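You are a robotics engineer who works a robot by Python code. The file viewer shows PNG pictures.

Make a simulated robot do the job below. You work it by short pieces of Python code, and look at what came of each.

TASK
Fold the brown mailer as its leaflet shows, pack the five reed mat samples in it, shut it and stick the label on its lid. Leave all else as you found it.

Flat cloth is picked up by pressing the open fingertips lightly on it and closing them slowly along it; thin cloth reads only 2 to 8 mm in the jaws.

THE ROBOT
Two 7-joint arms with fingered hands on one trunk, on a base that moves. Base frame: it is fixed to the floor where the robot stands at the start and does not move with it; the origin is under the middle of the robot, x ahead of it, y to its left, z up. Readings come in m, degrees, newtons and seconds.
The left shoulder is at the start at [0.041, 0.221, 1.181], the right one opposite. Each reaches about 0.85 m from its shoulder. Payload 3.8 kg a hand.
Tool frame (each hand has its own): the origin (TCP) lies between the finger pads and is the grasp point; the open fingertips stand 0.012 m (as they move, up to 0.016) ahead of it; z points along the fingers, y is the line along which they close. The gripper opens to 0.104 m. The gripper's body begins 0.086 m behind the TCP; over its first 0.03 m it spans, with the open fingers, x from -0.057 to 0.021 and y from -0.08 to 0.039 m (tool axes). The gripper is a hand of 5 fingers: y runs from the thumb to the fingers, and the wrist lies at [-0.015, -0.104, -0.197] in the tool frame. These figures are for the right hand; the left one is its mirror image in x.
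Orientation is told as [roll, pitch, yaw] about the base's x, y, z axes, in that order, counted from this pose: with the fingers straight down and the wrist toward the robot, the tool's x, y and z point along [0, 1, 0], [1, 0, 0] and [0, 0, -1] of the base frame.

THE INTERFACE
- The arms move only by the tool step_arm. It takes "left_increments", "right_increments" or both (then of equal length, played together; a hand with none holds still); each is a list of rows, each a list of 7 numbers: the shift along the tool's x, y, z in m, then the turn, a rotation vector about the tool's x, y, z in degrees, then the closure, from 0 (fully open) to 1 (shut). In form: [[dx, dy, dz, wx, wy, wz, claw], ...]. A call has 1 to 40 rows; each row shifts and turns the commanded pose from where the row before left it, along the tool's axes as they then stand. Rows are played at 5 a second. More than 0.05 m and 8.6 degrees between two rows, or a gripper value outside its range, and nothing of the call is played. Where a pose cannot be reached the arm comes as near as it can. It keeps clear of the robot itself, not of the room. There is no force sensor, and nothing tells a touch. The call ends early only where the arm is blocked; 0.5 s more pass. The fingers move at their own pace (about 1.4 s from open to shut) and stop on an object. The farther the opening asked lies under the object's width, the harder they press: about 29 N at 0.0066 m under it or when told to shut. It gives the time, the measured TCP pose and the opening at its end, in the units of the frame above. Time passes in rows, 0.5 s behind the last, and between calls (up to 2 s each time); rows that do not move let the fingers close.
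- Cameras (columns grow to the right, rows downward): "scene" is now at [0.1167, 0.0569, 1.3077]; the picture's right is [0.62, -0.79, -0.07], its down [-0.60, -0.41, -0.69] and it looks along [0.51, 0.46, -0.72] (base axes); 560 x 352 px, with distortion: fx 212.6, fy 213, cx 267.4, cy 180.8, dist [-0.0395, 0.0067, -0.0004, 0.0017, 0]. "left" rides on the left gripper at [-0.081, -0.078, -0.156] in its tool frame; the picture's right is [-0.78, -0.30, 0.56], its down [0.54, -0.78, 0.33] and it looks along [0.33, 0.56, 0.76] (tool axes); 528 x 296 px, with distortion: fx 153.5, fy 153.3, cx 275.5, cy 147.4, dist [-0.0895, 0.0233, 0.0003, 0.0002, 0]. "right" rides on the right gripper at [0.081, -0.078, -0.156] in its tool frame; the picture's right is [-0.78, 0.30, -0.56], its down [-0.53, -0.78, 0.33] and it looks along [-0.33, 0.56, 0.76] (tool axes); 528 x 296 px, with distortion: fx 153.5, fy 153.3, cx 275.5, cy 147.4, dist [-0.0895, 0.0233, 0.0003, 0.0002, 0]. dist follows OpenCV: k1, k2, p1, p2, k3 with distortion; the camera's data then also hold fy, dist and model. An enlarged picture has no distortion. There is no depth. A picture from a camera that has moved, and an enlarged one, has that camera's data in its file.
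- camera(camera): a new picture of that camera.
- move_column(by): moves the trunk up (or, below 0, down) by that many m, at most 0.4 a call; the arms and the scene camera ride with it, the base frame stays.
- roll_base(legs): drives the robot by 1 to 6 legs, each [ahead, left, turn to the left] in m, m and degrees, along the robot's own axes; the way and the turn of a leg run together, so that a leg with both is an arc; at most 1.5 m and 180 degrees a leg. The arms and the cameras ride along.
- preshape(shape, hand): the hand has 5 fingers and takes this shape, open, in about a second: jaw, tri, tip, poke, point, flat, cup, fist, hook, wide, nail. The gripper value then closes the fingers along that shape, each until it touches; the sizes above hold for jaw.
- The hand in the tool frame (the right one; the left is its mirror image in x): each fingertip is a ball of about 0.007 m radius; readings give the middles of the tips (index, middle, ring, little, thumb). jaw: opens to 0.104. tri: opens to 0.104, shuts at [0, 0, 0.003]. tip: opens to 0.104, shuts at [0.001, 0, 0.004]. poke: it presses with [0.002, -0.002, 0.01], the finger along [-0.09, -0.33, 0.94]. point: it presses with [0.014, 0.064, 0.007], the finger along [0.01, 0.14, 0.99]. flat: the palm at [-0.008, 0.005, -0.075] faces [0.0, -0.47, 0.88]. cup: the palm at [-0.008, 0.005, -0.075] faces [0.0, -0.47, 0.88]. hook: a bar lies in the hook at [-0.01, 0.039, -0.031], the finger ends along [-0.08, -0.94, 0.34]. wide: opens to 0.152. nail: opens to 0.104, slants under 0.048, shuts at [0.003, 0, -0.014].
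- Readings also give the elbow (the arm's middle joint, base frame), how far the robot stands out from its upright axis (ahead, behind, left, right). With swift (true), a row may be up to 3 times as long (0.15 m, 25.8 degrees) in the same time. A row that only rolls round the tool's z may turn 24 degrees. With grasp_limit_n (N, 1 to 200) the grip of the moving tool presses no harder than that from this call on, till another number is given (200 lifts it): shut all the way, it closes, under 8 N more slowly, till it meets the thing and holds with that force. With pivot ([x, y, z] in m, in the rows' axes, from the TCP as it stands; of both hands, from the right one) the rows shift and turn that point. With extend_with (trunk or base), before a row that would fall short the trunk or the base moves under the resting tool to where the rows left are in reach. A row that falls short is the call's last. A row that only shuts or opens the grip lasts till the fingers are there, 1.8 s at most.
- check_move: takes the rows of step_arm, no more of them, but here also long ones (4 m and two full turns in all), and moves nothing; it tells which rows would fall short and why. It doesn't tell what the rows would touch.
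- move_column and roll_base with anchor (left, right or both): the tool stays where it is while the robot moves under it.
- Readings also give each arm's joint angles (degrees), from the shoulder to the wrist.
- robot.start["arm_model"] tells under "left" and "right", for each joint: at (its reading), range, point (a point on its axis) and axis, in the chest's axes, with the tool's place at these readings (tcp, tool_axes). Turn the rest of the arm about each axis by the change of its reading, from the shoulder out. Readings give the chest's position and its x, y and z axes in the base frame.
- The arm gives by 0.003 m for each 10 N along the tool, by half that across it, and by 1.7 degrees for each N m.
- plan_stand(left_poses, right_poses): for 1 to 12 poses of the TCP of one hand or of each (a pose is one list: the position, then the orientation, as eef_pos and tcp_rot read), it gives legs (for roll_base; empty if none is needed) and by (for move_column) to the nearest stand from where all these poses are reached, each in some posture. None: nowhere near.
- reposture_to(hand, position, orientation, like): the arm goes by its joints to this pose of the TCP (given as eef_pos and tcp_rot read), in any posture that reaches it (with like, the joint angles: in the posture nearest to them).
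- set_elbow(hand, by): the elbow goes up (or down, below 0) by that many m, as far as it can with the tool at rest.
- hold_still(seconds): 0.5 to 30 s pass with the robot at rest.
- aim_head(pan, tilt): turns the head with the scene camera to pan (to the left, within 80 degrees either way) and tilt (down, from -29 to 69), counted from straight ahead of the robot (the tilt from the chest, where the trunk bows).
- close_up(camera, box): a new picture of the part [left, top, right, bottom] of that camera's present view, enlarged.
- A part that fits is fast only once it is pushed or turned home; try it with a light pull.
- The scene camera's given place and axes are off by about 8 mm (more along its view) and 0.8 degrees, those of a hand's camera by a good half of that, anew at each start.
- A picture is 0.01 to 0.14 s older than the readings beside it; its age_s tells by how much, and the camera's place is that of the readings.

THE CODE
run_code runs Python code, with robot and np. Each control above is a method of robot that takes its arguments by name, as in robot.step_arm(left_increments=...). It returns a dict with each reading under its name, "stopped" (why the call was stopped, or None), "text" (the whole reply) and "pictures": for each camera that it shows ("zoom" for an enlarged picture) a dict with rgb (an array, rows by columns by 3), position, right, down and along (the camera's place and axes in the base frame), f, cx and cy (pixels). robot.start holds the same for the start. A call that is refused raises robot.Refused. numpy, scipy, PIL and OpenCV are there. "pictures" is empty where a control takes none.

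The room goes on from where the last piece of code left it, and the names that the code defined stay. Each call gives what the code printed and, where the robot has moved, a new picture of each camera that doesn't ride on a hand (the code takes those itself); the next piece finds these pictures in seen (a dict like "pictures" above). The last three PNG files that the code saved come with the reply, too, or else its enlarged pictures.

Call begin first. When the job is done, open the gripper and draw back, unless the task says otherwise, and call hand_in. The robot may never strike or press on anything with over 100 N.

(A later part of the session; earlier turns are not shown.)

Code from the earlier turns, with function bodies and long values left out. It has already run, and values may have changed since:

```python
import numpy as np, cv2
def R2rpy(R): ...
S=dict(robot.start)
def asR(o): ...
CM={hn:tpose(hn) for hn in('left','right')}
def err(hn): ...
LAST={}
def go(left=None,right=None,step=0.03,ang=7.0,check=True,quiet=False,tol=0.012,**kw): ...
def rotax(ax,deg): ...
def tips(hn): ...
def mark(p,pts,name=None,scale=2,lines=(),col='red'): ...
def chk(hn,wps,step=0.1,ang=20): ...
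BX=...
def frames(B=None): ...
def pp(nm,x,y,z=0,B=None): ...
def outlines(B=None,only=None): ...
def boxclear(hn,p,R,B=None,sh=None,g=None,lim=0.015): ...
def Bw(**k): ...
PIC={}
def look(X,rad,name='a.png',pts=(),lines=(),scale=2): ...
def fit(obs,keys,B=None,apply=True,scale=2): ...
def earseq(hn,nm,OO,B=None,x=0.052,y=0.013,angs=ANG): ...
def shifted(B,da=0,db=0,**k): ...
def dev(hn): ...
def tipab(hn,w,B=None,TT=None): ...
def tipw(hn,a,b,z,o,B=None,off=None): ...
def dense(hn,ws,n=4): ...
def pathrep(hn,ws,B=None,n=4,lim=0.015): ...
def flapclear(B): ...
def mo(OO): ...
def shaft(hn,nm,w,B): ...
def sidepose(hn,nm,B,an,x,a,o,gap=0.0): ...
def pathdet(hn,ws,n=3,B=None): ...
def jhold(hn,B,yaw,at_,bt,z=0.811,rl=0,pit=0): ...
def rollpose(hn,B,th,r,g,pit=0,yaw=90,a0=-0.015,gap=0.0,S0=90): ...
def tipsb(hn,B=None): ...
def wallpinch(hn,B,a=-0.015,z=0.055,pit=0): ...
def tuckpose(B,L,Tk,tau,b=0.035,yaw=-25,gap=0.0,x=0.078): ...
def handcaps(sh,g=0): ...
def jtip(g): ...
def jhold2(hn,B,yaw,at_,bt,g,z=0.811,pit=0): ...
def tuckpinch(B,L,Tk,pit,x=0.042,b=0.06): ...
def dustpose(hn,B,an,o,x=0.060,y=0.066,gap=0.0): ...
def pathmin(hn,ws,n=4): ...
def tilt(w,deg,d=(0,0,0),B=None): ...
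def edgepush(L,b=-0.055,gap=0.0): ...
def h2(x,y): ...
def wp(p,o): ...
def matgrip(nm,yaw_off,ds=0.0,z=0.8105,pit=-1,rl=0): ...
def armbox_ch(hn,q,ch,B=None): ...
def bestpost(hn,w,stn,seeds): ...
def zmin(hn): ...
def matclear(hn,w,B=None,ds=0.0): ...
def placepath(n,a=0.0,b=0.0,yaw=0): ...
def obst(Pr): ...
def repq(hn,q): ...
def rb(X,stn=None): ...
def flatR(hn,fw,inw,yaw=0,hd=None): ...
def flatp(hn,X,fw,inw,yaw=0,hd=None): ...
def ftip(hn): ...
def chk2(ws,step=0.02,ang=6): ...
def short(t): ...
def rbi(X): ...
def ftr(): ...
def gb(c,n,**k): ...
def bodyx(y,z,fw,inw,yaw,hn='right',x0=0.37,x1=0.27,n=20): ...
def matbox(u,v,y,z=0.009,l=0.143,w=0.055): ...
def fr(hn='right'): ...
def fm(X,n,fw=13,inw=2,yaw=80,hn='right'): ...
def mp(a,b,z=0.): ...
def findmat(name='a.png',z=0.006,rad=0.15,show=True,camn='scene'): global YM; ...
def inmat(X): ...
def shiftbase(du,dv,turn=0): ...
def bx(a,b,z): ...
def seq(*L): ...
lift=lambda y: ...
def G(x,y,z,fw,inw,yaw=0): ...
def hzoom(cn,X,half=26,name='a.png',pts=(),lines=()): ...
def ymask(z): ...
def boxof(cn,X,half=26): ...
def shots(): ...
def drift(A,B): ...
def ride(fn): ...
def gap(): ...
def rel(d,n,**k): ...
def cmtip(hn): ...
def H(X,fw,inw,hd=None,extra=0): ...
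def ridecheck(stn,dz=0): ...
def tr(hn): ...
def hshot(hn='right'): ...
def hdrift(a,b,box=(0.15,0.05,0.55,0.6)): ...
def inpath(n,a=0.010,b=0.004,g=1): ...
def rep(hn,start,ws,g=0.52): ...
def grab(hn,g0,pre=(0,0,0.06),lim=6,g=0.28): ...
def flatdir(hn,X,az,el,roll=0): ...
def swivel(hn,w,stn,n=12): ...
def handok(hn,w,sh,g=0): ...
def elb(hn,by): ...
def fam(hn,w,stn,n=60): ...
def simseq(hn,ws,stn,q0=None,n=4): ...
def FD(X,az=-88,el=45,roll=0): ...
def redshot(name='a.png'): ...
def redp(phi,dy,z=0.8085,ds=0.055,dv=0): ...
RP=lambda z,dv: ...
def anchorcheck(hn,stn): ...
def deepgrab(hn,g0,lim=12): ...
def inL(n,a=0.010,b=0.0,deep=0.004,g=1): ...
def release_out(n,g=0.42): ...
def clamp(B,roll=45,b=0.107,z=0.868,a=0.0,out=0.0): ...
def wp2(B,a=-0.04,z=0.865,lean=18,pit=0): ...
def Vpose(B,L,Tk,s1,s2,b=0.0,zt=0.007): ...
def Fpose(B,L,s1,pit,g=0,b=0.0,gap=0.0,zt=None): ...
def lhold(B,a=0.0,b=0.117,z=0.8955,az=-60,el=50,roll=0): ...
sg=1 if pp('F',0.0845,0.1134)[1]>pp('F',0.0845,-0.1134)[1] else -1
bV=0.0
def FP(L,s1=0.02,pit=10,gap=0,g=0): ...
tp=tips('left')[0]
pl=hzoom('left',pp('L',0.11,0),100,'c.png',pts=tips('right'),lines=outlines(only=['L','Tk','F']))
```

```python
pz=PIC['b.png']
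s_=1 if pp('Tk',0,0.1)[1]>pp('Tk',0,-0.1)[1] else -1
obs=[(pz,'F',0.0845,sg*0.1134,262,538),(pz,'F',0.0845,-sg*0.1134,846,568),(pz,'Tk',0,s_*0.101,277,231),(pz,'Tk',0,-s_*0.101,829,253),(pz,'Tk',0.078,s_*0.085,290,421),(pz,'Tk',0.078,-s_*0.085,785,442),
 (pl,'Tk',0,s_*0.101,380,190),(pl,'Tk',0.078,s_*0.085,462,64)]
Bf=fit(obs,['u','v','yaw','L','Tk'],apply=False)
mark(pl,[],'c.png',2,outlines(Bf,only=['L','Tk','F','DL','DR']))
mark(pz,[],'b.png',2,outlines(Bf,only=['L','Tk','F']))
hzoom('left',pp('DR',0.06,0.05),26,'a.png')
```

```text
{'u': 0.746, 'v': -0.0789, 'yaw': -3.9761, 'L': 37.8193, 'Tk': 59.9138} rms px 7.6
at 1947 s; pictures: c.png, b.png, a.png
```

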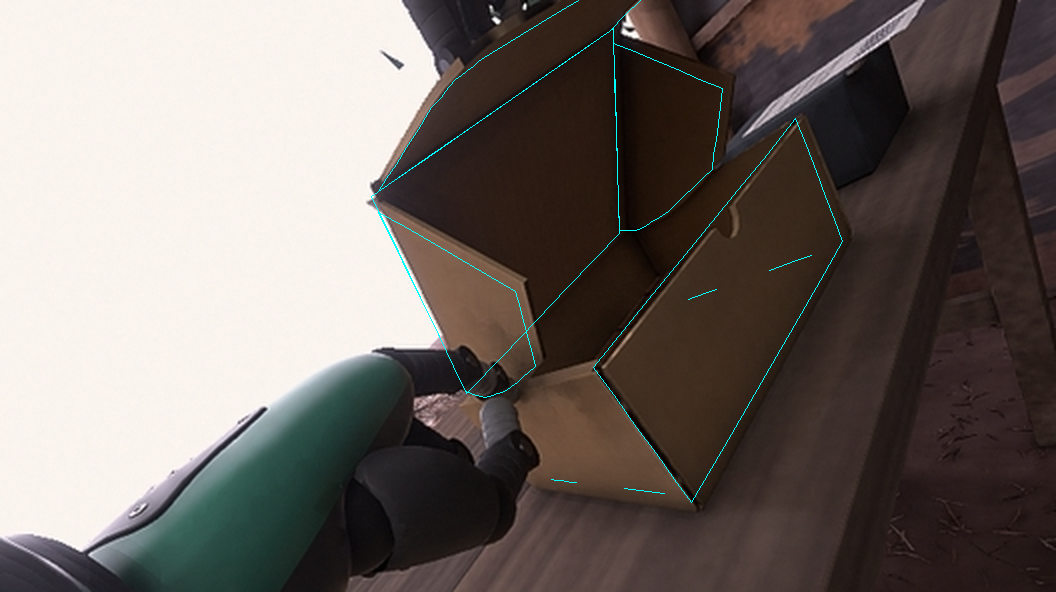

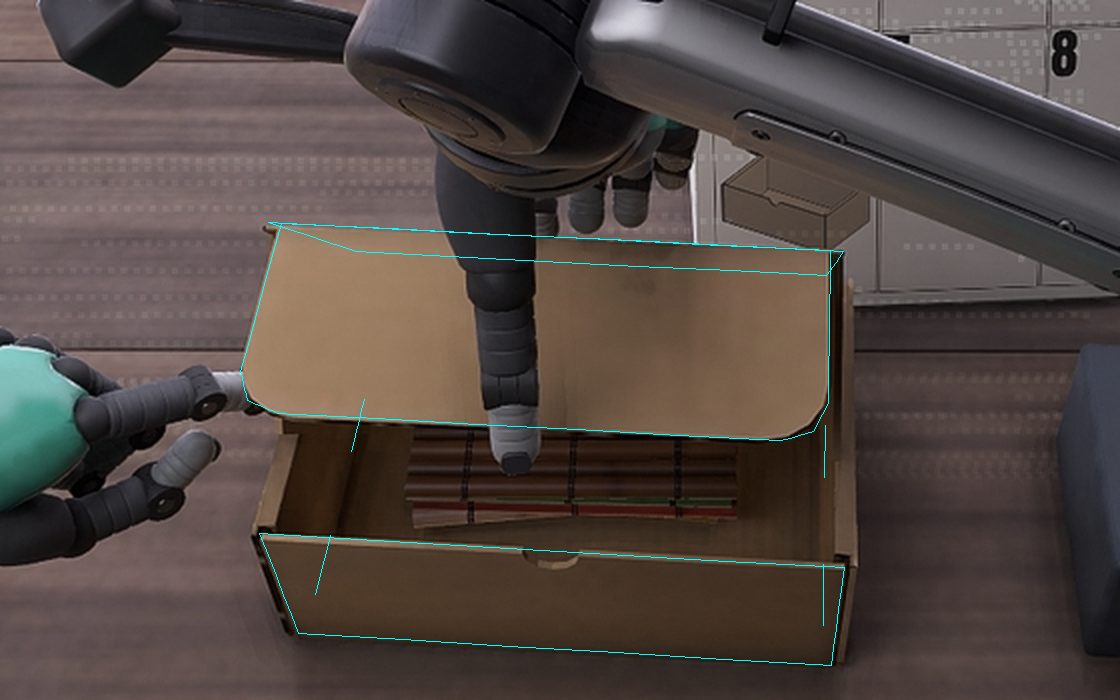

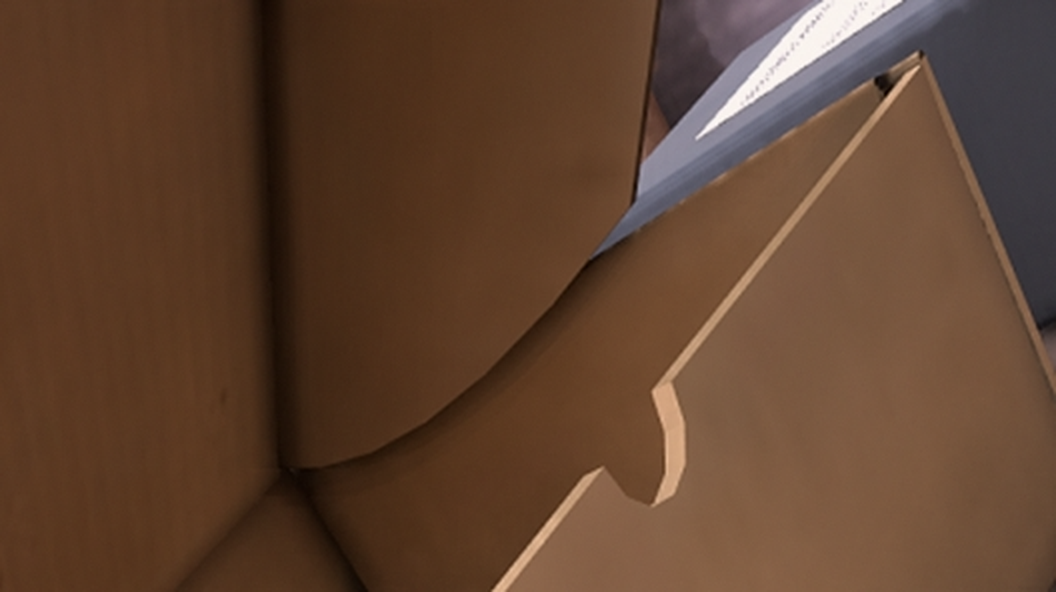

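```python
BX.update(yaw=-3.5,L=38,Tk=60)
ws=[(*FP(40,0.025,15),2)]+[(*FP(40,0.025,15,g=g),2) for g in (0.12,0.24,0.36,0.47)]+[(None,None,None,1)]
go(right=ws,quiet=True); tr('right'); tr('left'); print(S['right_fingertips'])
for nm in ('L','Tk'):
    Fi=np.linalg.inv(frames()[nm]); print(nm,[(Fi@np.r_[t,1])[:3].round(4).tolist() for t in tips('right')])
pl=hzoom('left',pp('L',0.135,0),100,'c.png',pts=tips('right'),lines=outlines(only=['L','Tk','F']))
look(bx(0.0,0,0.92),0.14,'b.png',pts=tips('right'),lines=outlines(only=['Tk','F']))
```

```text
r tcp [726.5 -76.2 999.5] err [-0.3  1.9  2.5] [-0.1 -0.2  0.1] w 0.0795 tipz [ 982.9  984.2  988.1 1001.5 1005.9] tz [0.0051, 0.0038, 0.0005, -0.0137, 0.0041]
  l tcp [720.8  87.7 853.9] err [ 3.9 -0.3  4.4] [-0.4 -0.3  0.4] w 0.0962 tipz [887.7 898.6 901.6 906.  893.6] tz [0.0001, -0.0577, -0.063, -0.0678, -0.027]
[[0.0058, 0.0458, 0.0051], [-0.0111, 0.0456, 0.0038], [-0.0271, 0.0428, 0.0005], [-0.0416, 0.0444, -0.0137], [0.0004, -0.0405, 0.0041]]
L [[0.1051, 0.0077, -0.016], [0.1061, -0.0092, -0.0169], [0.1103, -0.0252, -0.0177], [0.1181, -0.0397, -0.0298], [0.1726, 0.0022, 0.0378]]
Tk [[-0.0288, 0.0077, 0.0179], [-0.0291, -0.0092, 0.0166], [-0.0277, -0.0252, 0.0125], [-0.0342, -0.0397, -0.0002], [0.0515, 0.0022, -0.0137]]
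at 1950 s; pictures: scene, c.png, b.png
```

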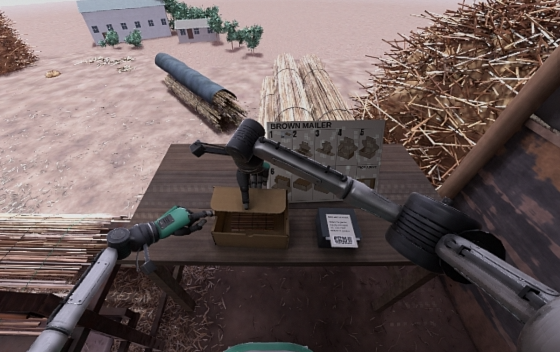

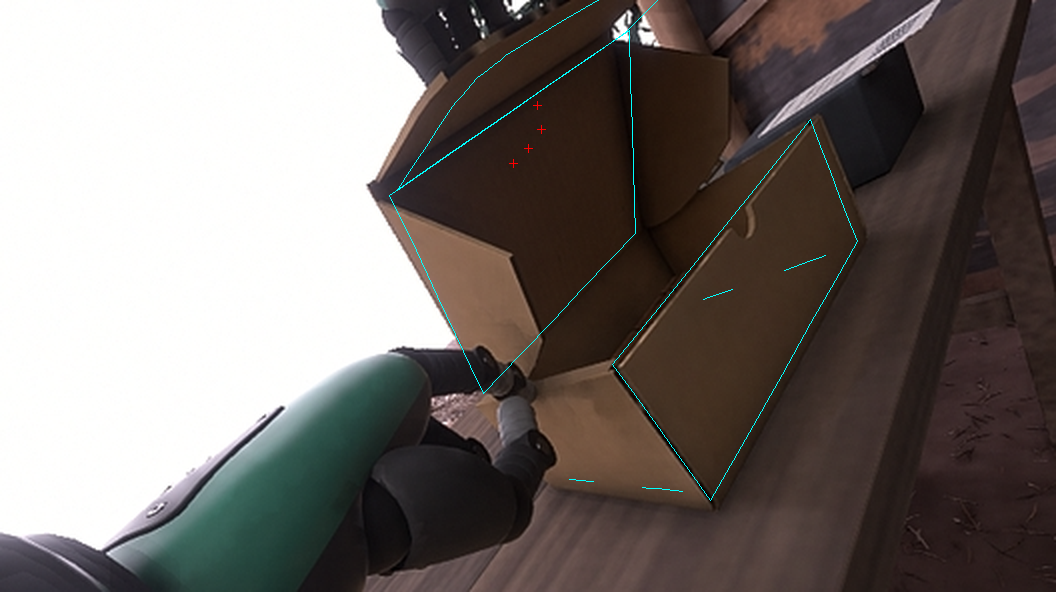

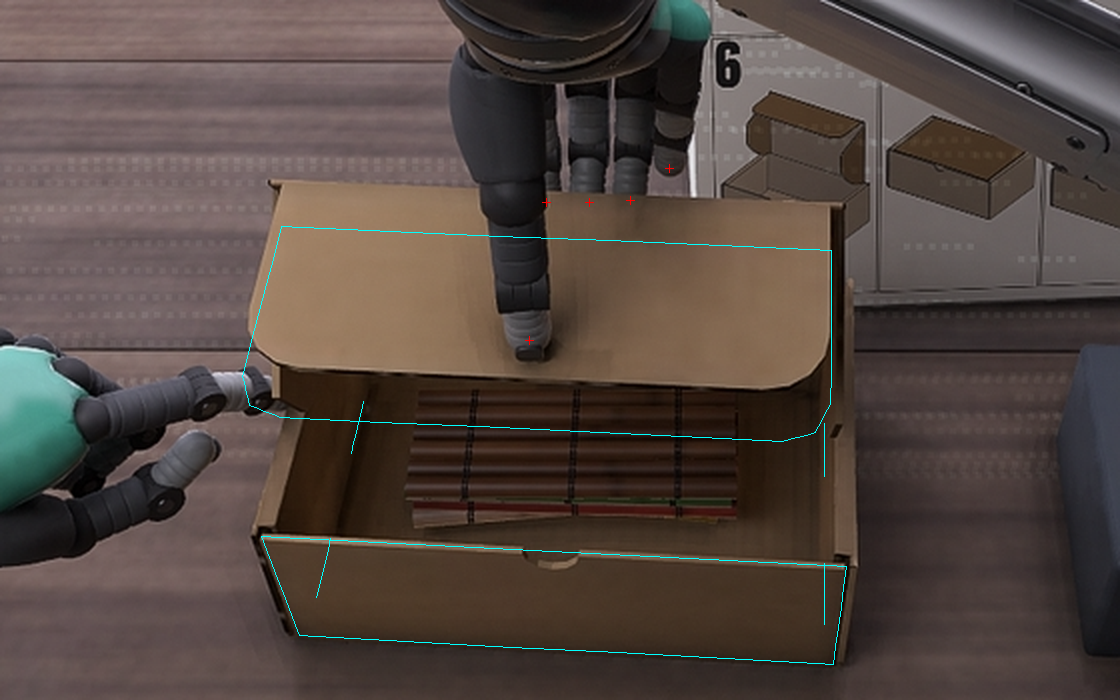

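```python
go(right=[(None,None,None,2)],quiet=True); tr('right'); print(S['right_fingertips']); print(LAST['r']['text'][:1500])
pz=look(bx(0.0,0,0.92),0.14,'b.png',pts=tips('right'))
```

```text
r tcp [726.6 -76.2 999.1] err [-0.2  1.8  2.1] [-0.1 -0.2  0.1] w 0.0732 tipz [ 984.3  983.8  988.1 1000.7 1004. ] tz [0.0039, 0.0043, 0.0006, -0.0127, 0.0049]
[[0.0061, 0.0433, 0.0039], [-0.0104, 0.0436, 0.0043], [-0.0271, 0.041, 0.0006], [-0.0425, 0.0419, -0.0127], [-0.0006, -0.0378, 0.0049]]
time_s: 1950.6
left_eef_pos: [0.6227, 0.3738, 0.8538]
left_tcp_rot: [-0.1, -32.5, -23.6]
left_grip_width: 0.0
left_shape: point
left_fingertips: [[-0.0136, 0.0631, 0.0001], [0.0102, -0.0073, -0.0577], [0.0256, -0.01, -0.063], [0.036, -0.0094, -0.0678], [-0.0184, 0.0314, -0.027]]
left_joint angles: [-1.6, 27.7, -4.8, 80.7, 101.9, -46.2, -88.1]
left_elbow: [0.168, 0.3223, 1.0638]
right_eef_pos: [0.6948, 0.2259, 0.9991]
right_tcp_rot: [-0.1, 14.8, 20.6]
right_grip_width: 0.0732
right_shape: jaw
right_fingertips: [[0.0061, 0.0433, 0.0039], [-0.0104, 0.0436, 0.0043], [-0.0271, 0.041, 0.0006], [-0.0425, 0.0419, -0.0127], [-0.0006, -0.0378, 0.0049]]
right_joint angles: [55.8, 9.7, -65.6, 85.6, 33.1, -92.9, 64.9]
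right_elbow: [0.618, -0.1278, 1.1669]
right joints allow a turn about the tool's z of: [70.0, -120.0]
trunk travel left (down, up): [-0.393, 0.064]
robot x, y, heading: [0.2805, -0.0135, 23.7]
stands out: [0.551, 0.379, 0.429, 0.353]
chest position: [0.2589, -0.0225, 1.3235]
chest axes: [[0.9144, 0.4047, -0.0113], [-0.4048, 0.9144, -0.0001], [0.0103, 0.0047, 0.9999]]
head pan, tilt: [-0.1, 45.0]
at 1951 s; pictures: scene, b.png
```

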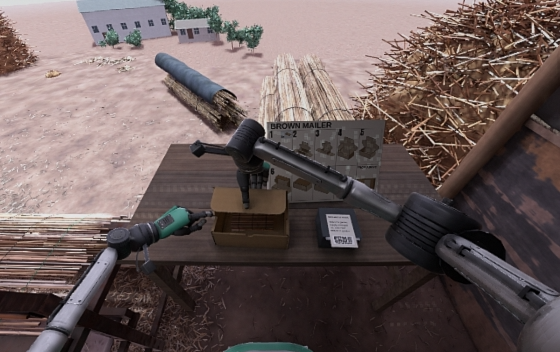

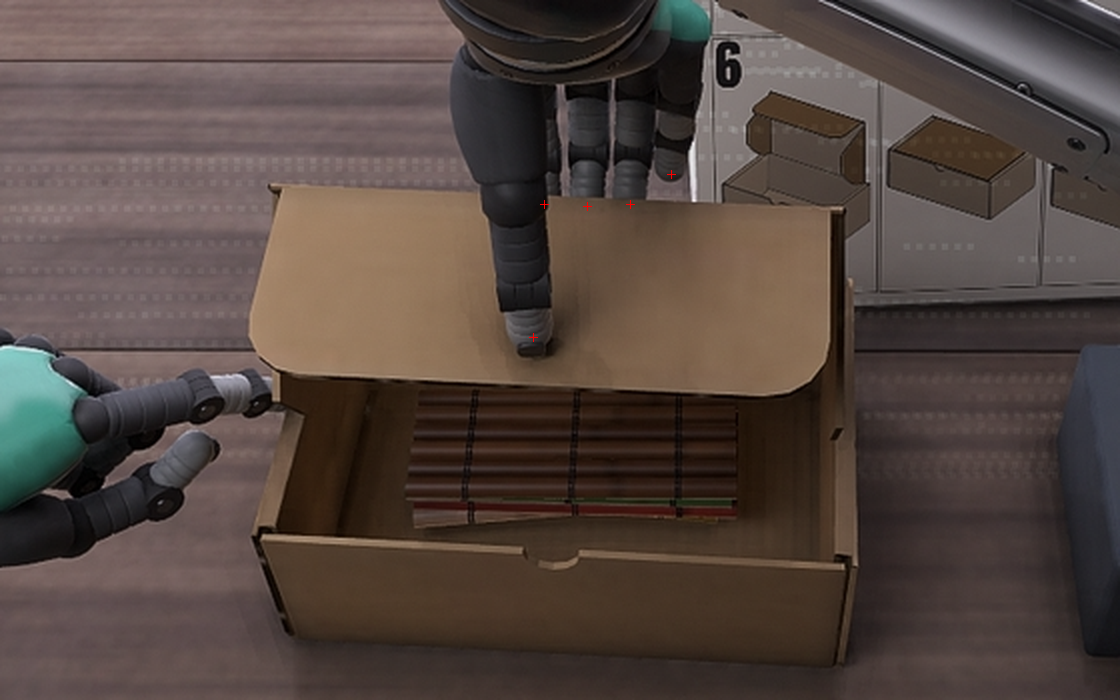

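```python
for i in range(3):
    go(right=[(None,None,None,4)],quiet=True); print(S['right_grip_width'])
    if S['right_grip_width']<0.057: break
tr('right'); tr('left'); print(S['right_fingertips'])
pl=hzoom('left',pp('L',0.135,0),100,'c.png',pts=tips('right'))
pz=look(bx(0.0,0,0.92),0.14,'b.png',pts=tips('right'))
```

```text
0.0551
  r tcp [726.8 -76.3 999.1] err [-0.   1.7  2.1] [-0.1 -0.2  0.1] w 0.0551 tipz [ 986.3  986.2  990.2 1001.  1005.7] tz [0.0041, 0.0041, 0.0, -0.0117, 0.0026]
  l tcp [721.1  87.7 853.7] err [ 4.2 -0.3  4.2] [-0.4 -0.3  0.4] w 0.0961 tipz [887.5 898.4 901.4 905.8 893.4] tz [0.0001, -0.0577, -0.063, -0.0678, -0.027]
[[0.0058, 0.0347, 0.0041], [-0.0113, 0.0352, 0.0041], [-0.027, 0.0351, 0.0], [-0.0429, 0.037, -0.0117], [-0.0003, -0.0355, 0.0026]]
at 1952 s; pictures: scene, c.png, b.png
```

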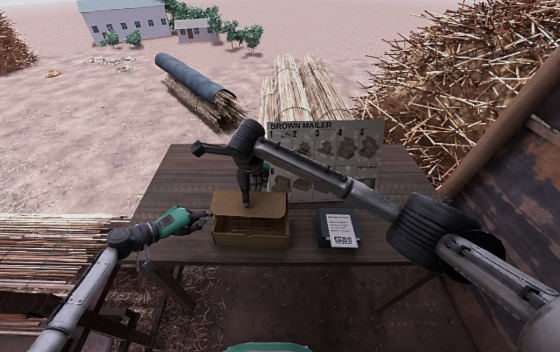

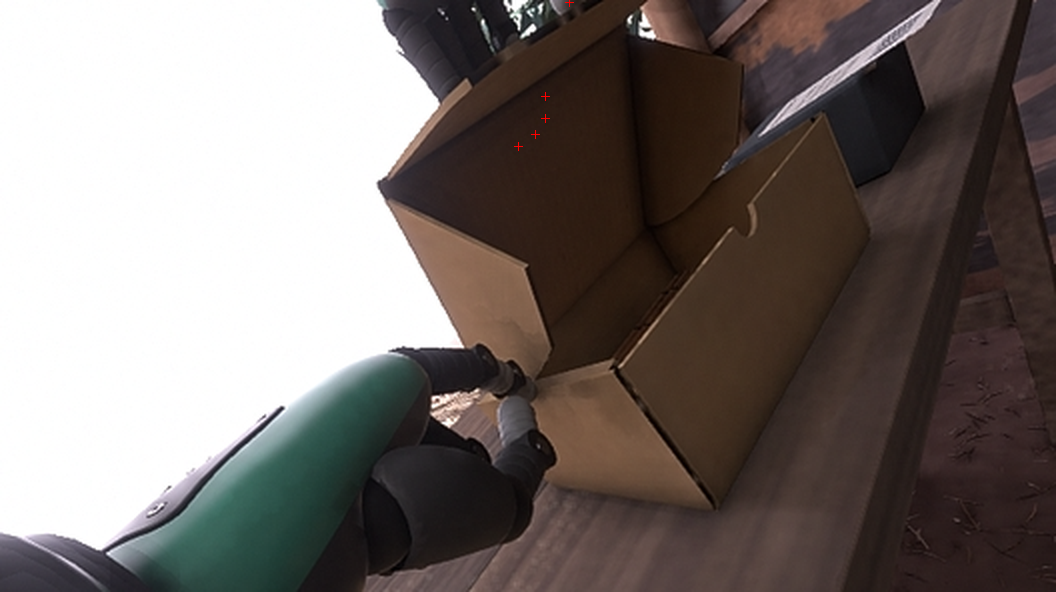

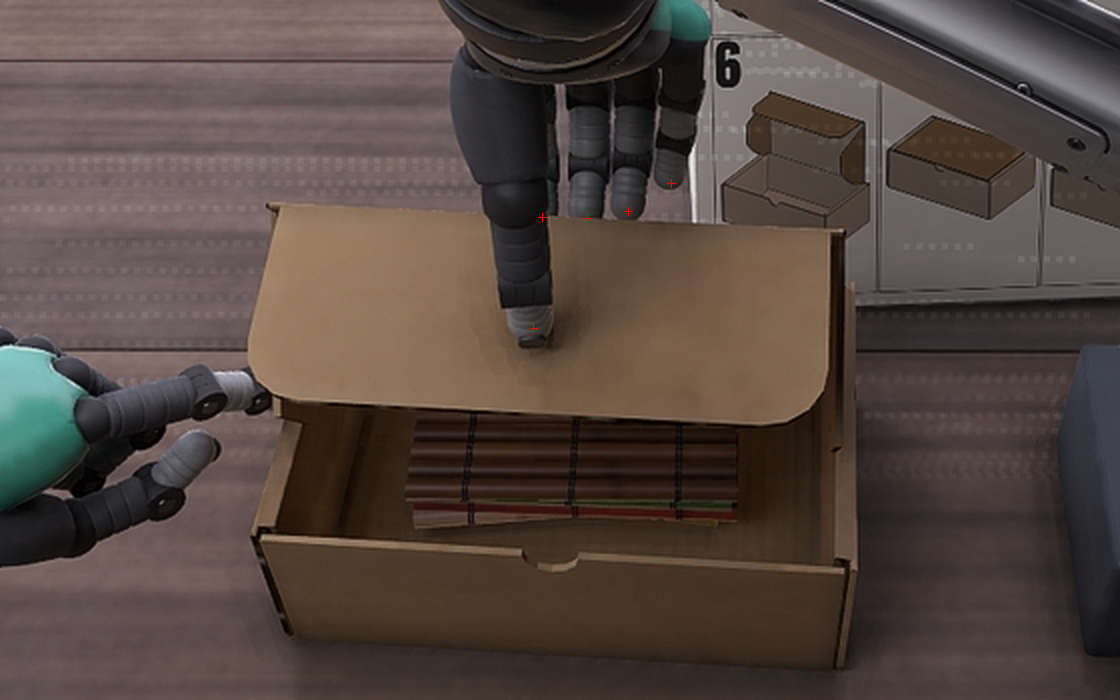

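```python
def fitV(pz,fl,fr,cl,cr,el,er,keys=('u','v','yaw','L','Tk')):
    obs=[(pz,'F',0.0845,sg*0.1134,*fl),(pz,'F',0.0845,-sg*0.1134,*fr),(pz,'Tk',0,s_*0.101,*cl),(pz,'Tk',0,-s_*0.101,*cr),(pz,'Tk',0.078,s_*0.085,*el),(pz,'Tk',0.078,-s_*0.085,*er)]
    Bf=fit(obs,list(keys),apply=False)
    for nm,ix in (('L',(0,1,2)),('Tk',(4,))):
        Fi=np.linalg.inv(frames(Bf)[nm]); print(nm,[(Fi@np.r_[tips('right')[i],1])[:3].round(4).tolist() for i in ix])
    return Bf
Bf=fitV(pz,(262,538),(846,570),(279,209),(829,234),(295,404),(785,427))
mark(pl,[],'c.png',2,outlines(Bf,only=['L','Tk','F','DL','DR']))
mark(pz,[],'b.png',2,outlines(Bf,only=['L','Tk','F']))
hzoom('right',pp('Tk',0.0,0.03,0,Bf),60,'a.png',pts=tips('right'))
```

```text
{'u': 0.7451, 'v': -0.0794, 'yaw': -3.3369, 'L': 34.658, 'Tk': 68.9271} rms px 3.4
L [[0.1139, 0.0078, -0.0036], [0.1135, -0.0093, -0.0039], [0.1164, -0.025, -0.0069]]
Tk [[0.0513, 0.0018, -0.0141]]
at 1952 s; pictures: c.png, b.png, a.png
```

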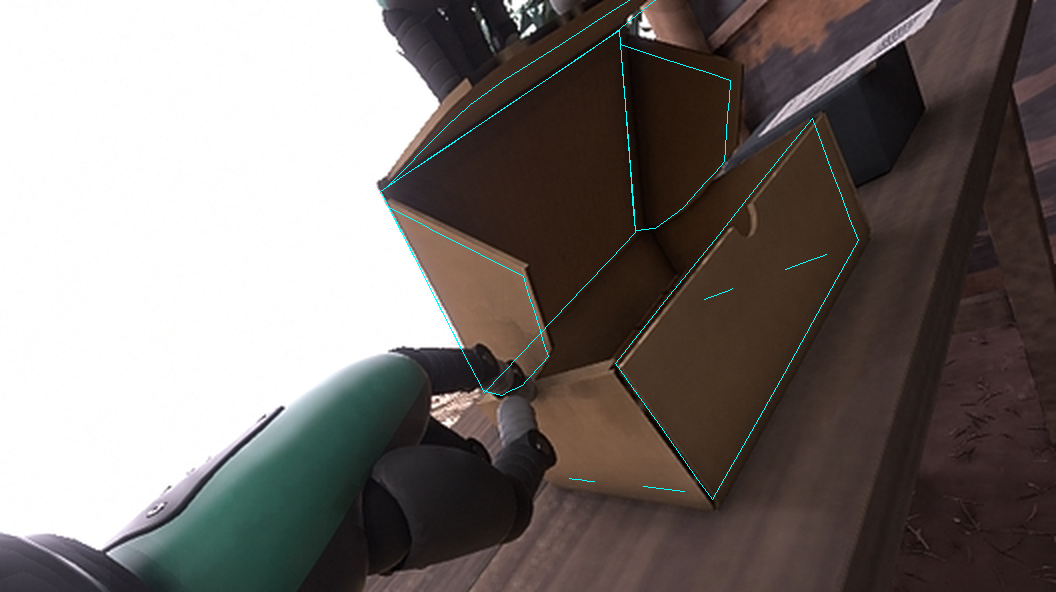

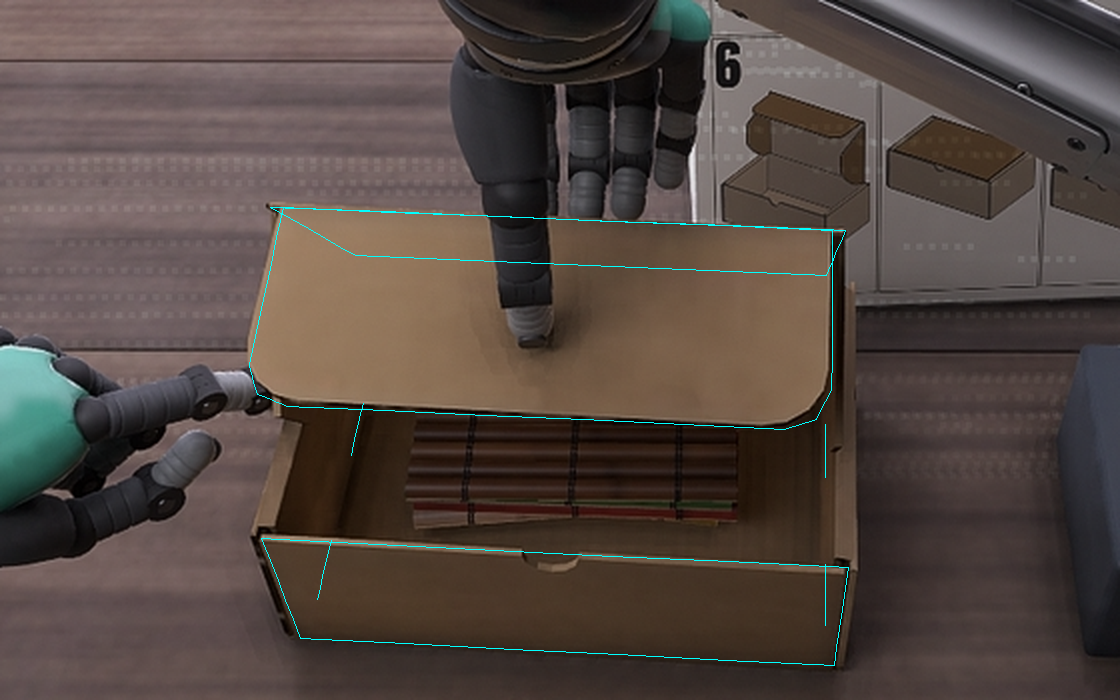

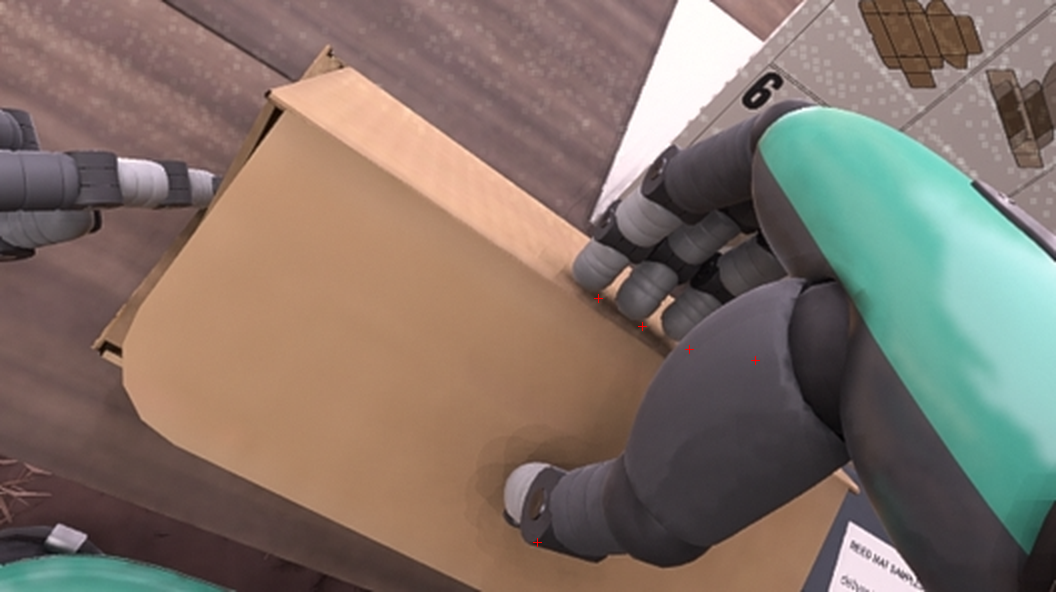

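```python
BX.update(u=0.7455,v=-0.0793,yaw=-3.4,L=35.5,Tk=63)
TF=np.array([0,0.035,0.0041]); TT=np.array([0,-0.0355,0.0026]); OF=-0.006; OT=-0.009
def V2(L,Tk,s2=0.05,B=None,b=None,corr=np.array([0,-0.001,-0.002])):
    B=B or BX; b=bV if b is None else b; C={**B,'L':L,'Tk':Tk}; F=frames(C)
    P2=pp('Tk',s2,b*s_,OT,C); l2=np.linalg.inv(F['L'])@np.r_[P2,1]; d=np.linalg.norm(TF-TT)
    x1=l2[0]-np.sqrt(max(d*d-(l2[2]-OF)**2,0)); P1=(F['L']@[x1,l2[1],OF,1])[:3]
    y=(P1-P2)/d; x=rotax([0,0,1],B['yaw'])@[0,1.,0]; R=np.c_[x,y,np.cross(x,y)]
    t=(TF-TT)/d; R=R@np.c_[[1,0,0],t,np.cross([1,0,0],t)].T
    return (P2-R@TT+corr,R),0.135-x1
for L,Tk in ((35.5,63),(38,75),(40,88),(42,100),(44,116),(55,116),(62,114),(68,110)):
    w,s1=V2(L,Tk); print(L,Tk,w[0].round(4),R2rpy(w[1]).round(1),round(s1,4),{k:v[0] for k,v in boxclear('right',*w,Bw(L=L,Tk=Tk),'jaw',0.47).items()},(pp('Tk',0.078,0,0,Bw(L=L,Tk=Tk))-pp('F',0.0845,0,0)).round(4))
print(CM['right'][0],R2rpy(CM['right'][1]))
go(right=[(*V2(38,75)[0],None,3),(*V2(40,88)[0],None,3)],quiet=True); tr('right'); tr('left'); BX.update(L=40,Tk=88)
pl=hzoom('left',pp('L',0.135,0,0.03),100,'c.png',pts=tips('right'),lines=outlines(only=['L','Tk','F']))
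pz=look(bx(0.0,0,0.92),0.14,'b.png',pts=tips('right'),lines=outlines(only=['Tk','F']))
```

```text
35.5 63 [ 0.7278 -0.0793  0.9962] [-0.  14.1 -3.4] 0.0223 {'L': -6, 'Tk': -5} [-0.0078  0.0005  0.1037]
38 75 [ 0.7243 -0.079   0.9855] [ 0.   5.3 -3.4] 0.026 {'L': -6, 'Tk': -5} [-0.008   0.0005  0.0812]
40 88 [ 0.7246 -0.0791  0.9741] [ 0.  -1.3 -3.4] 0.0326 {'L': -6, 'Tk': -5} [-0.0021  0.0001  0.0605]
42 100 [ 0.7273 -0.0792  0.963 ] [ 0.  -4.9 -3.4] 0.0416 {'L': -6, 'Tk': -5} [ 0.0072 -0.0004  0.0436]
44 116 [ 0.7358 -0.0797  0.9491] [-0.  -4.3 -3.4] 0.0581 {'L': -6, 'Tk': -4} [ 0.0246 -0.0015  0.028 ]
55 116 [ 0.7253 -0.0791  0.9322] [  0.  -15.3  -3.4] 0.0581 {'L': -7, 'Tk': -4} [ 0.0214 -0.0013  0.0047]
62 114 [ 0.7186 -0.0787  0.9214] [  0.  -22.9  -3.4] 0.0558 {'F': 11, 'L': -7, 'Tk': -4} [ 0.0191 -0.0011 -0.0101]
68 110 [ 0.7117 -0.0783  0.912 ] [  0.  -29.9  -3.4] 0.0514 {'F': 0, 'L': -7, 'Tk': -4} [ 0.0154 -0.0009 -0.0229]
[ 0.7268 -0.078   0.997 ] [ 0.  15.  -3.5]
  r tcp [724.6 -79.5 977. ] err [ 0.1 -0.4  2.9] [0.2 0.1 0. ] w 0.0553 tipz [973.6 973.9 977.6 989.3 973.4] tz [0.0041, 0.0038, 0.0, -0.0117, 0.0028]
  l tcp [720.6  87.6 853.9] err [ 3.7 -0.4  4.4] [-0.4 -0.3  0.4] w 0.0002 tipz [887.7 898.6 901.6 906.  893.6] tz [0.0001, -0.0577, -0.063, -0.0678, -0.027]
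at 1954 s; pictures: scene, c.png, b.png
```

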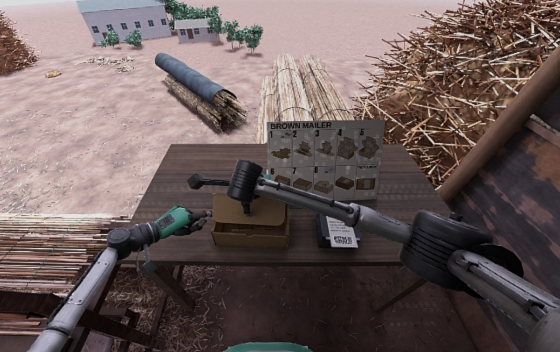

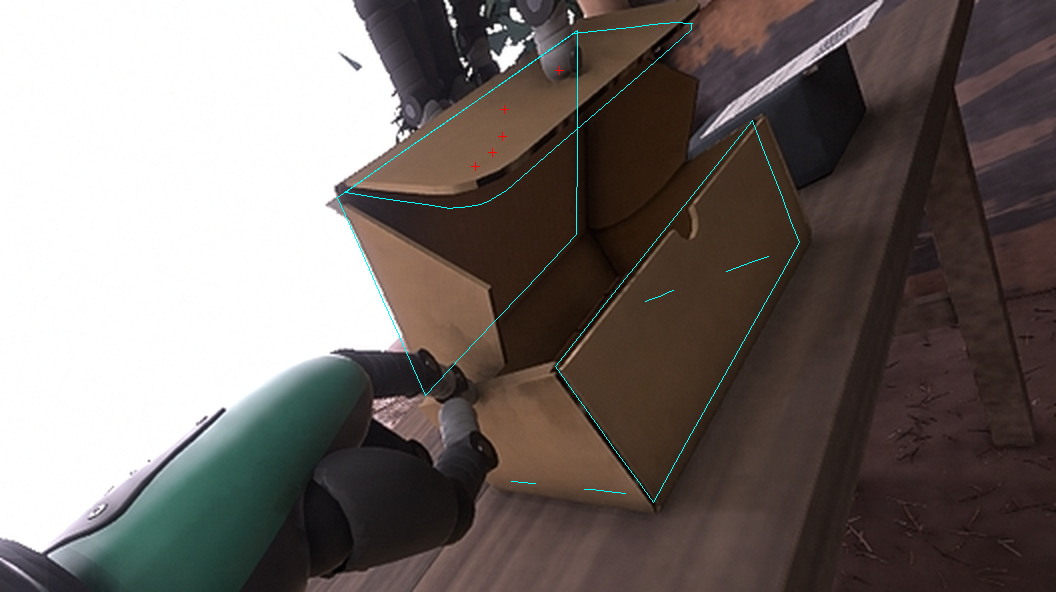

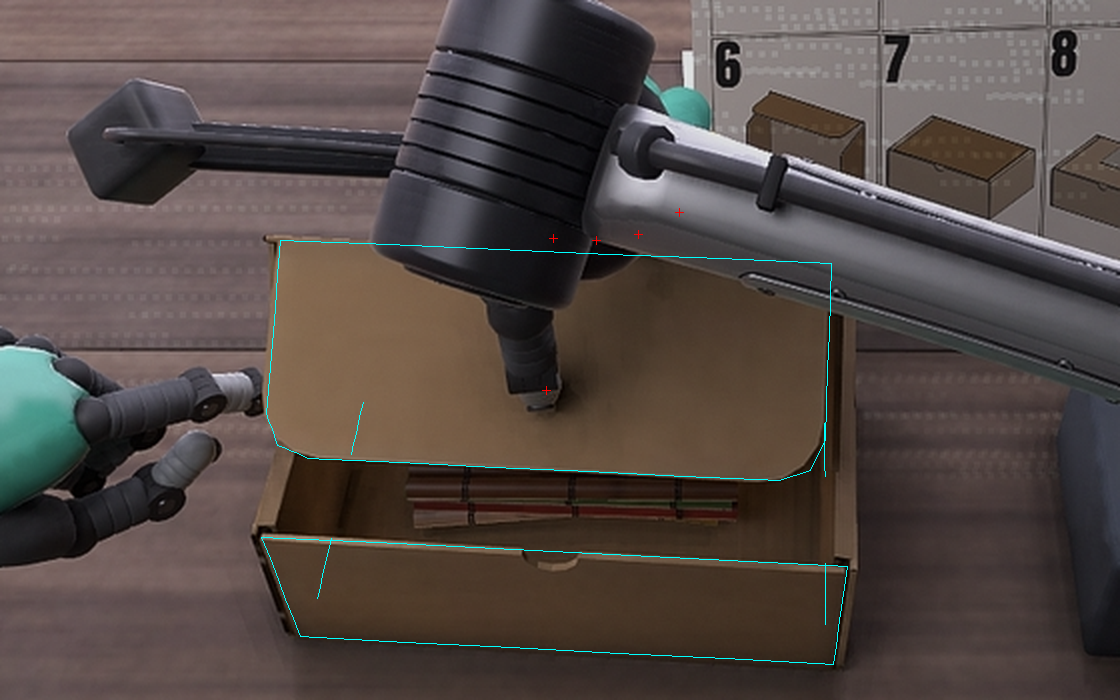

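```python
def F3(L,s1,pit,dz=0.0):
    C=Bw(L=L); P1=pp('L',0.135-s1,bV,OF,C); R=asR([0,pit,BX['yaw']])
    return (P1-R@TF+np.array([0,-0.001,-0.002+dz]),R)
for L,Tk,s1,pit in ((70,100,0.048,-22),(78,96,0.04,-20),(86,92,0.035,-18),(92,88,0.033,-18)):
    w=F3(L,s1,pit); print(L,w[0].round(4),{k:v for k,v in boxclear('right',*w,Bw(L=L,Tk=Tk),'jaw',0.47).items()})
A=[(*V2(42,103)[0],None,2),(*V2(45,118)[0],None,2),(*V2(52,119)[0],None,2),(*V2(60,118)[0],None,2)]
print(chk('right',A))
go(right=A,quiet=True); tr('right'); tr('left'); BX.update(L=60,Tk=111)
pl=hzoom('left',pp('L',0.135,0,0.03),80,'c.png',pts=tips('right'))
pz=look(bx(-0.02,0,0.9),0.14,'b.png')
```

```text
70 [ 0.7056 -0.0779  0.9153] {'F': (1, (0, -35, 2)), 'L': (-7, (-11, 35, 3)), 'Tk': (-2, (0, -35, 2))}
78 [ 0.693  -0.0772  0.9071] {'F': (2, (0, -35, 2)), 'L': (-7, (-11, 35, 3)), 'Tk': (10, (0, -35, 2))}
86 [ 0.6847 -0.0767  0.896 ] {'F': (10, (0, -35, 2)), 'L': (-7, (-11, 35, 3))}
92 [ 0.6815 -0.0765  0.8855] {'F': (13, (0, -35, 2)), 'L': (-7, (-11, 35, 3))}
every row is in reach
  r tcp [724.3 -77.5 927.2] err [0.7 1.5 4.1] [ 0.3 -0.   0.3] w 0.055 tipz [935.7 935.6 938.9 950.5 912.1] tz [0.004, 0.004, 0.0, -0.0117, 0.0032]
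  l tcp [720.8  87.7 854.1] err [ 3.9 -0.3  4.6] [-0.4 -0.1  0.4] w 0.0002 tipz [887.9 898.9 901.9 906.2 893.8] tz [0.0001, -0.0577, -0.063, -0.0678, -0.027]
at 1956 s; pictures: scene, c.png, b.png
```

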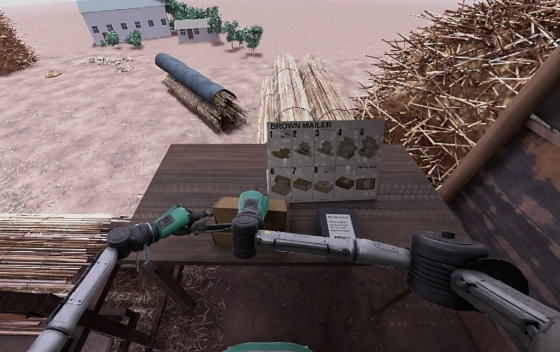

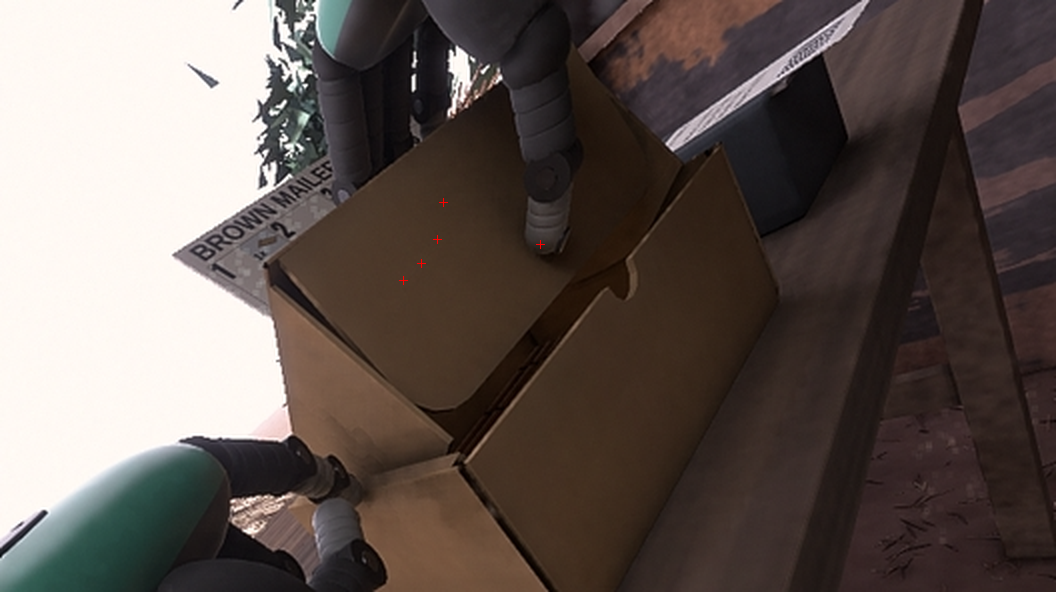

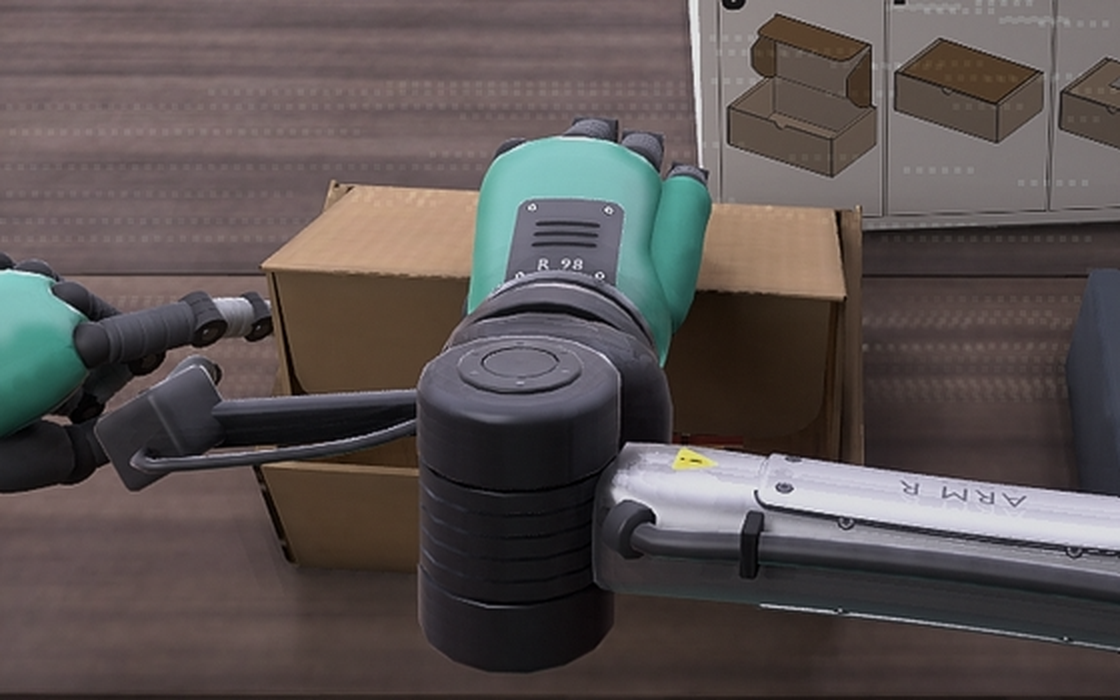

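```python
Bq=[(*V2(68,113)[0],None,2),(*F3(72,0.046,-21),None,2),(*F3(79,0.039,-19),None,2),(*F3(86,0.035,-18),None,2),(*F3(90,0.034,-18),None,2)]
print(chk('right',Bq))
go(right=Bq,quiet=True); tr('right'); tr('left'); BX.update(L=89,Tk=91)
pl=hzoom('left',bx(-0.05,0,0.885),70,'c.png',pts=tips('right'))
hzoom('right',bx(-0.03,0.03,0.885),70,'a.png')
pz=look(bx(-0.0,0,0.88),0.14,'b.png')
```

```text
every row is in reach
  r tcp [683.5 -76.1 891.5] err [0.7 0.5 2.4] [-0.2 -0.2  0.1] w 0.0544 tipz [898.3 899.1 902.6 914.3 877.2] tz [0.0038, 0.0033, 0.0, -0.0117, 0.0032]
  l tcp [720.6  88.  853.7] err [3.7 0.  4.2] [-0.4 -0.3  0.4] w 0.0002 tipz [887.5 898.4 901.4 905.8 893.4] tz [0.0001, -0.0577, -0.063, -0.0678, -0.027]
at 1958 s; pictures: scene, c.png, a.png, b.png
```

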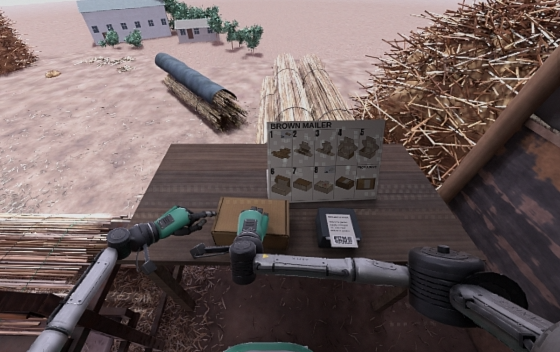

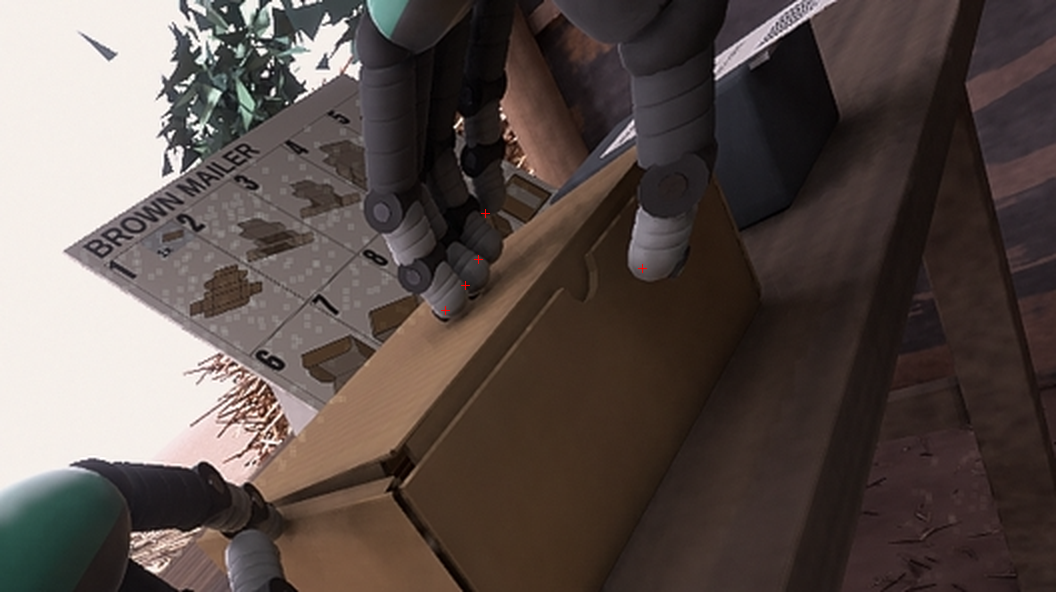

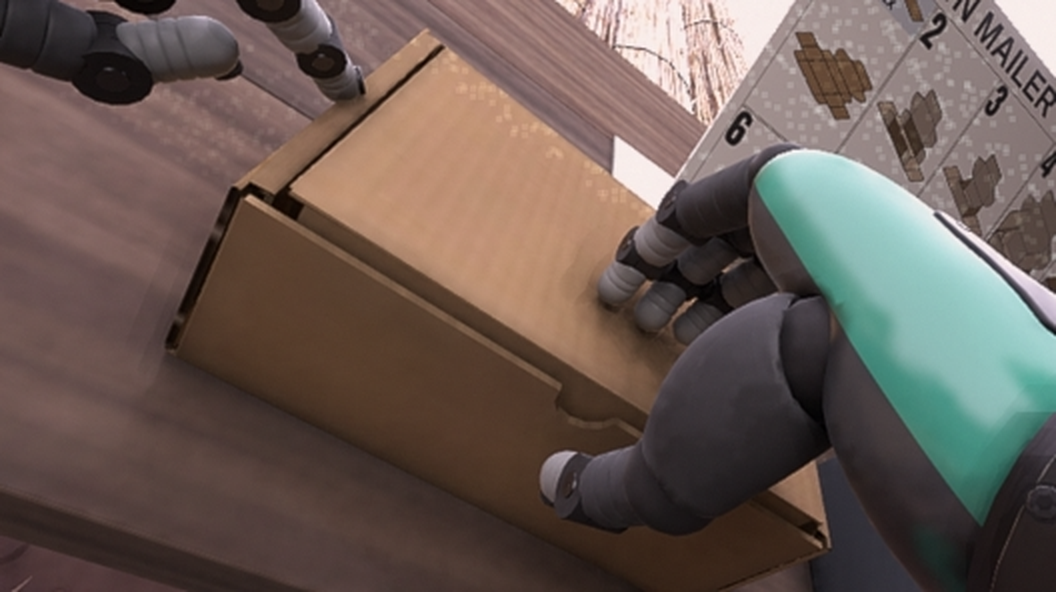

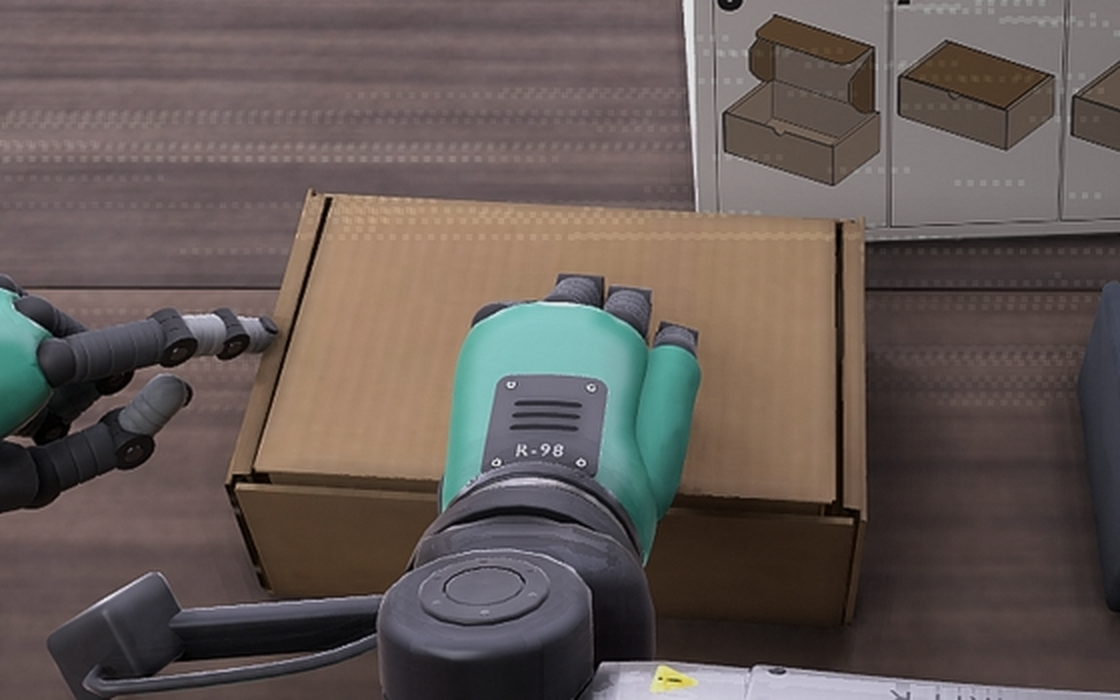

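```python
p,R=CM['right']
for k in range(1,7):
    go(right=[(p+[0,0,-0.002*k],R,None,1)],quiet=True); tr('right')
    if err('right')[0][2]>0.0045 or S['right_grip_width']<0.0525: break
pl=hzoom('left',bx(-0.05,0.05,0.885),50,'c.png')
pz=look(bx(-0.0,0,0.88),0.14,'b.png')
```

```text
r tcp [683.6 -76.5 889.7] err [0.8 0.  2.6] [-0.2 -0.2  0. ] w 0.0551 tipz [896.5 897.3 900.8 912.5 875.4] tz [0.0038, 0.0034, 0.0, -0.0117, 0.0032]
  r tcp [683.9 -76.1 888. ] err [1.1 0.4 2.9] [-0.2 -0.2  0. ] w 0.055 tipz [894.8 895.6 899.1 910.8 873.7] tz [0.0045, 0.0034, 0.0, -0.0117, 0.0032]
  r tcp [682.5 -74.9 885.6] err [-0.2  1.7  2.5] [-0.2 -0.2  0. ] w 0.0551 tipz [892.4 891.7 896.7 908.4 871.3] tz [0.0045, 0.0045, 0.0, -0.0117, 0.0032]
  r tcp [682.7 -76.6 883. ] err [-0.1 -0.   1.9] [-0.2 -0.2  0. ] w 0.0557 tipz [889.8 890.7 894.1 905.8 868.7] tz [0.0045, 0.0038, 0.0, -0.0117, 0.0032]
  r tcp [683.1 -76.6 882.8] err [0.3 0.  3.7] [-0.2 -0.4  0. ] w 0.0555 tipz [889.7 889.7 894.  905.7 868.4] tz [0.0045, 0.0043, 0.0, -0.0117, 0.0032]
  r tcp [684.7 -76.9 882.2] err [ 2.  -0.3  5.1] [-0.1 -0.7  0.1] w 0.0556 tipz [889.3 891.1 893.5 905.2 867.7] tz [0.0045, 0.0025, 0.0, -0.0117, 0.0032]
at 1962 s; pictures: scene, c.png, b.png
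```

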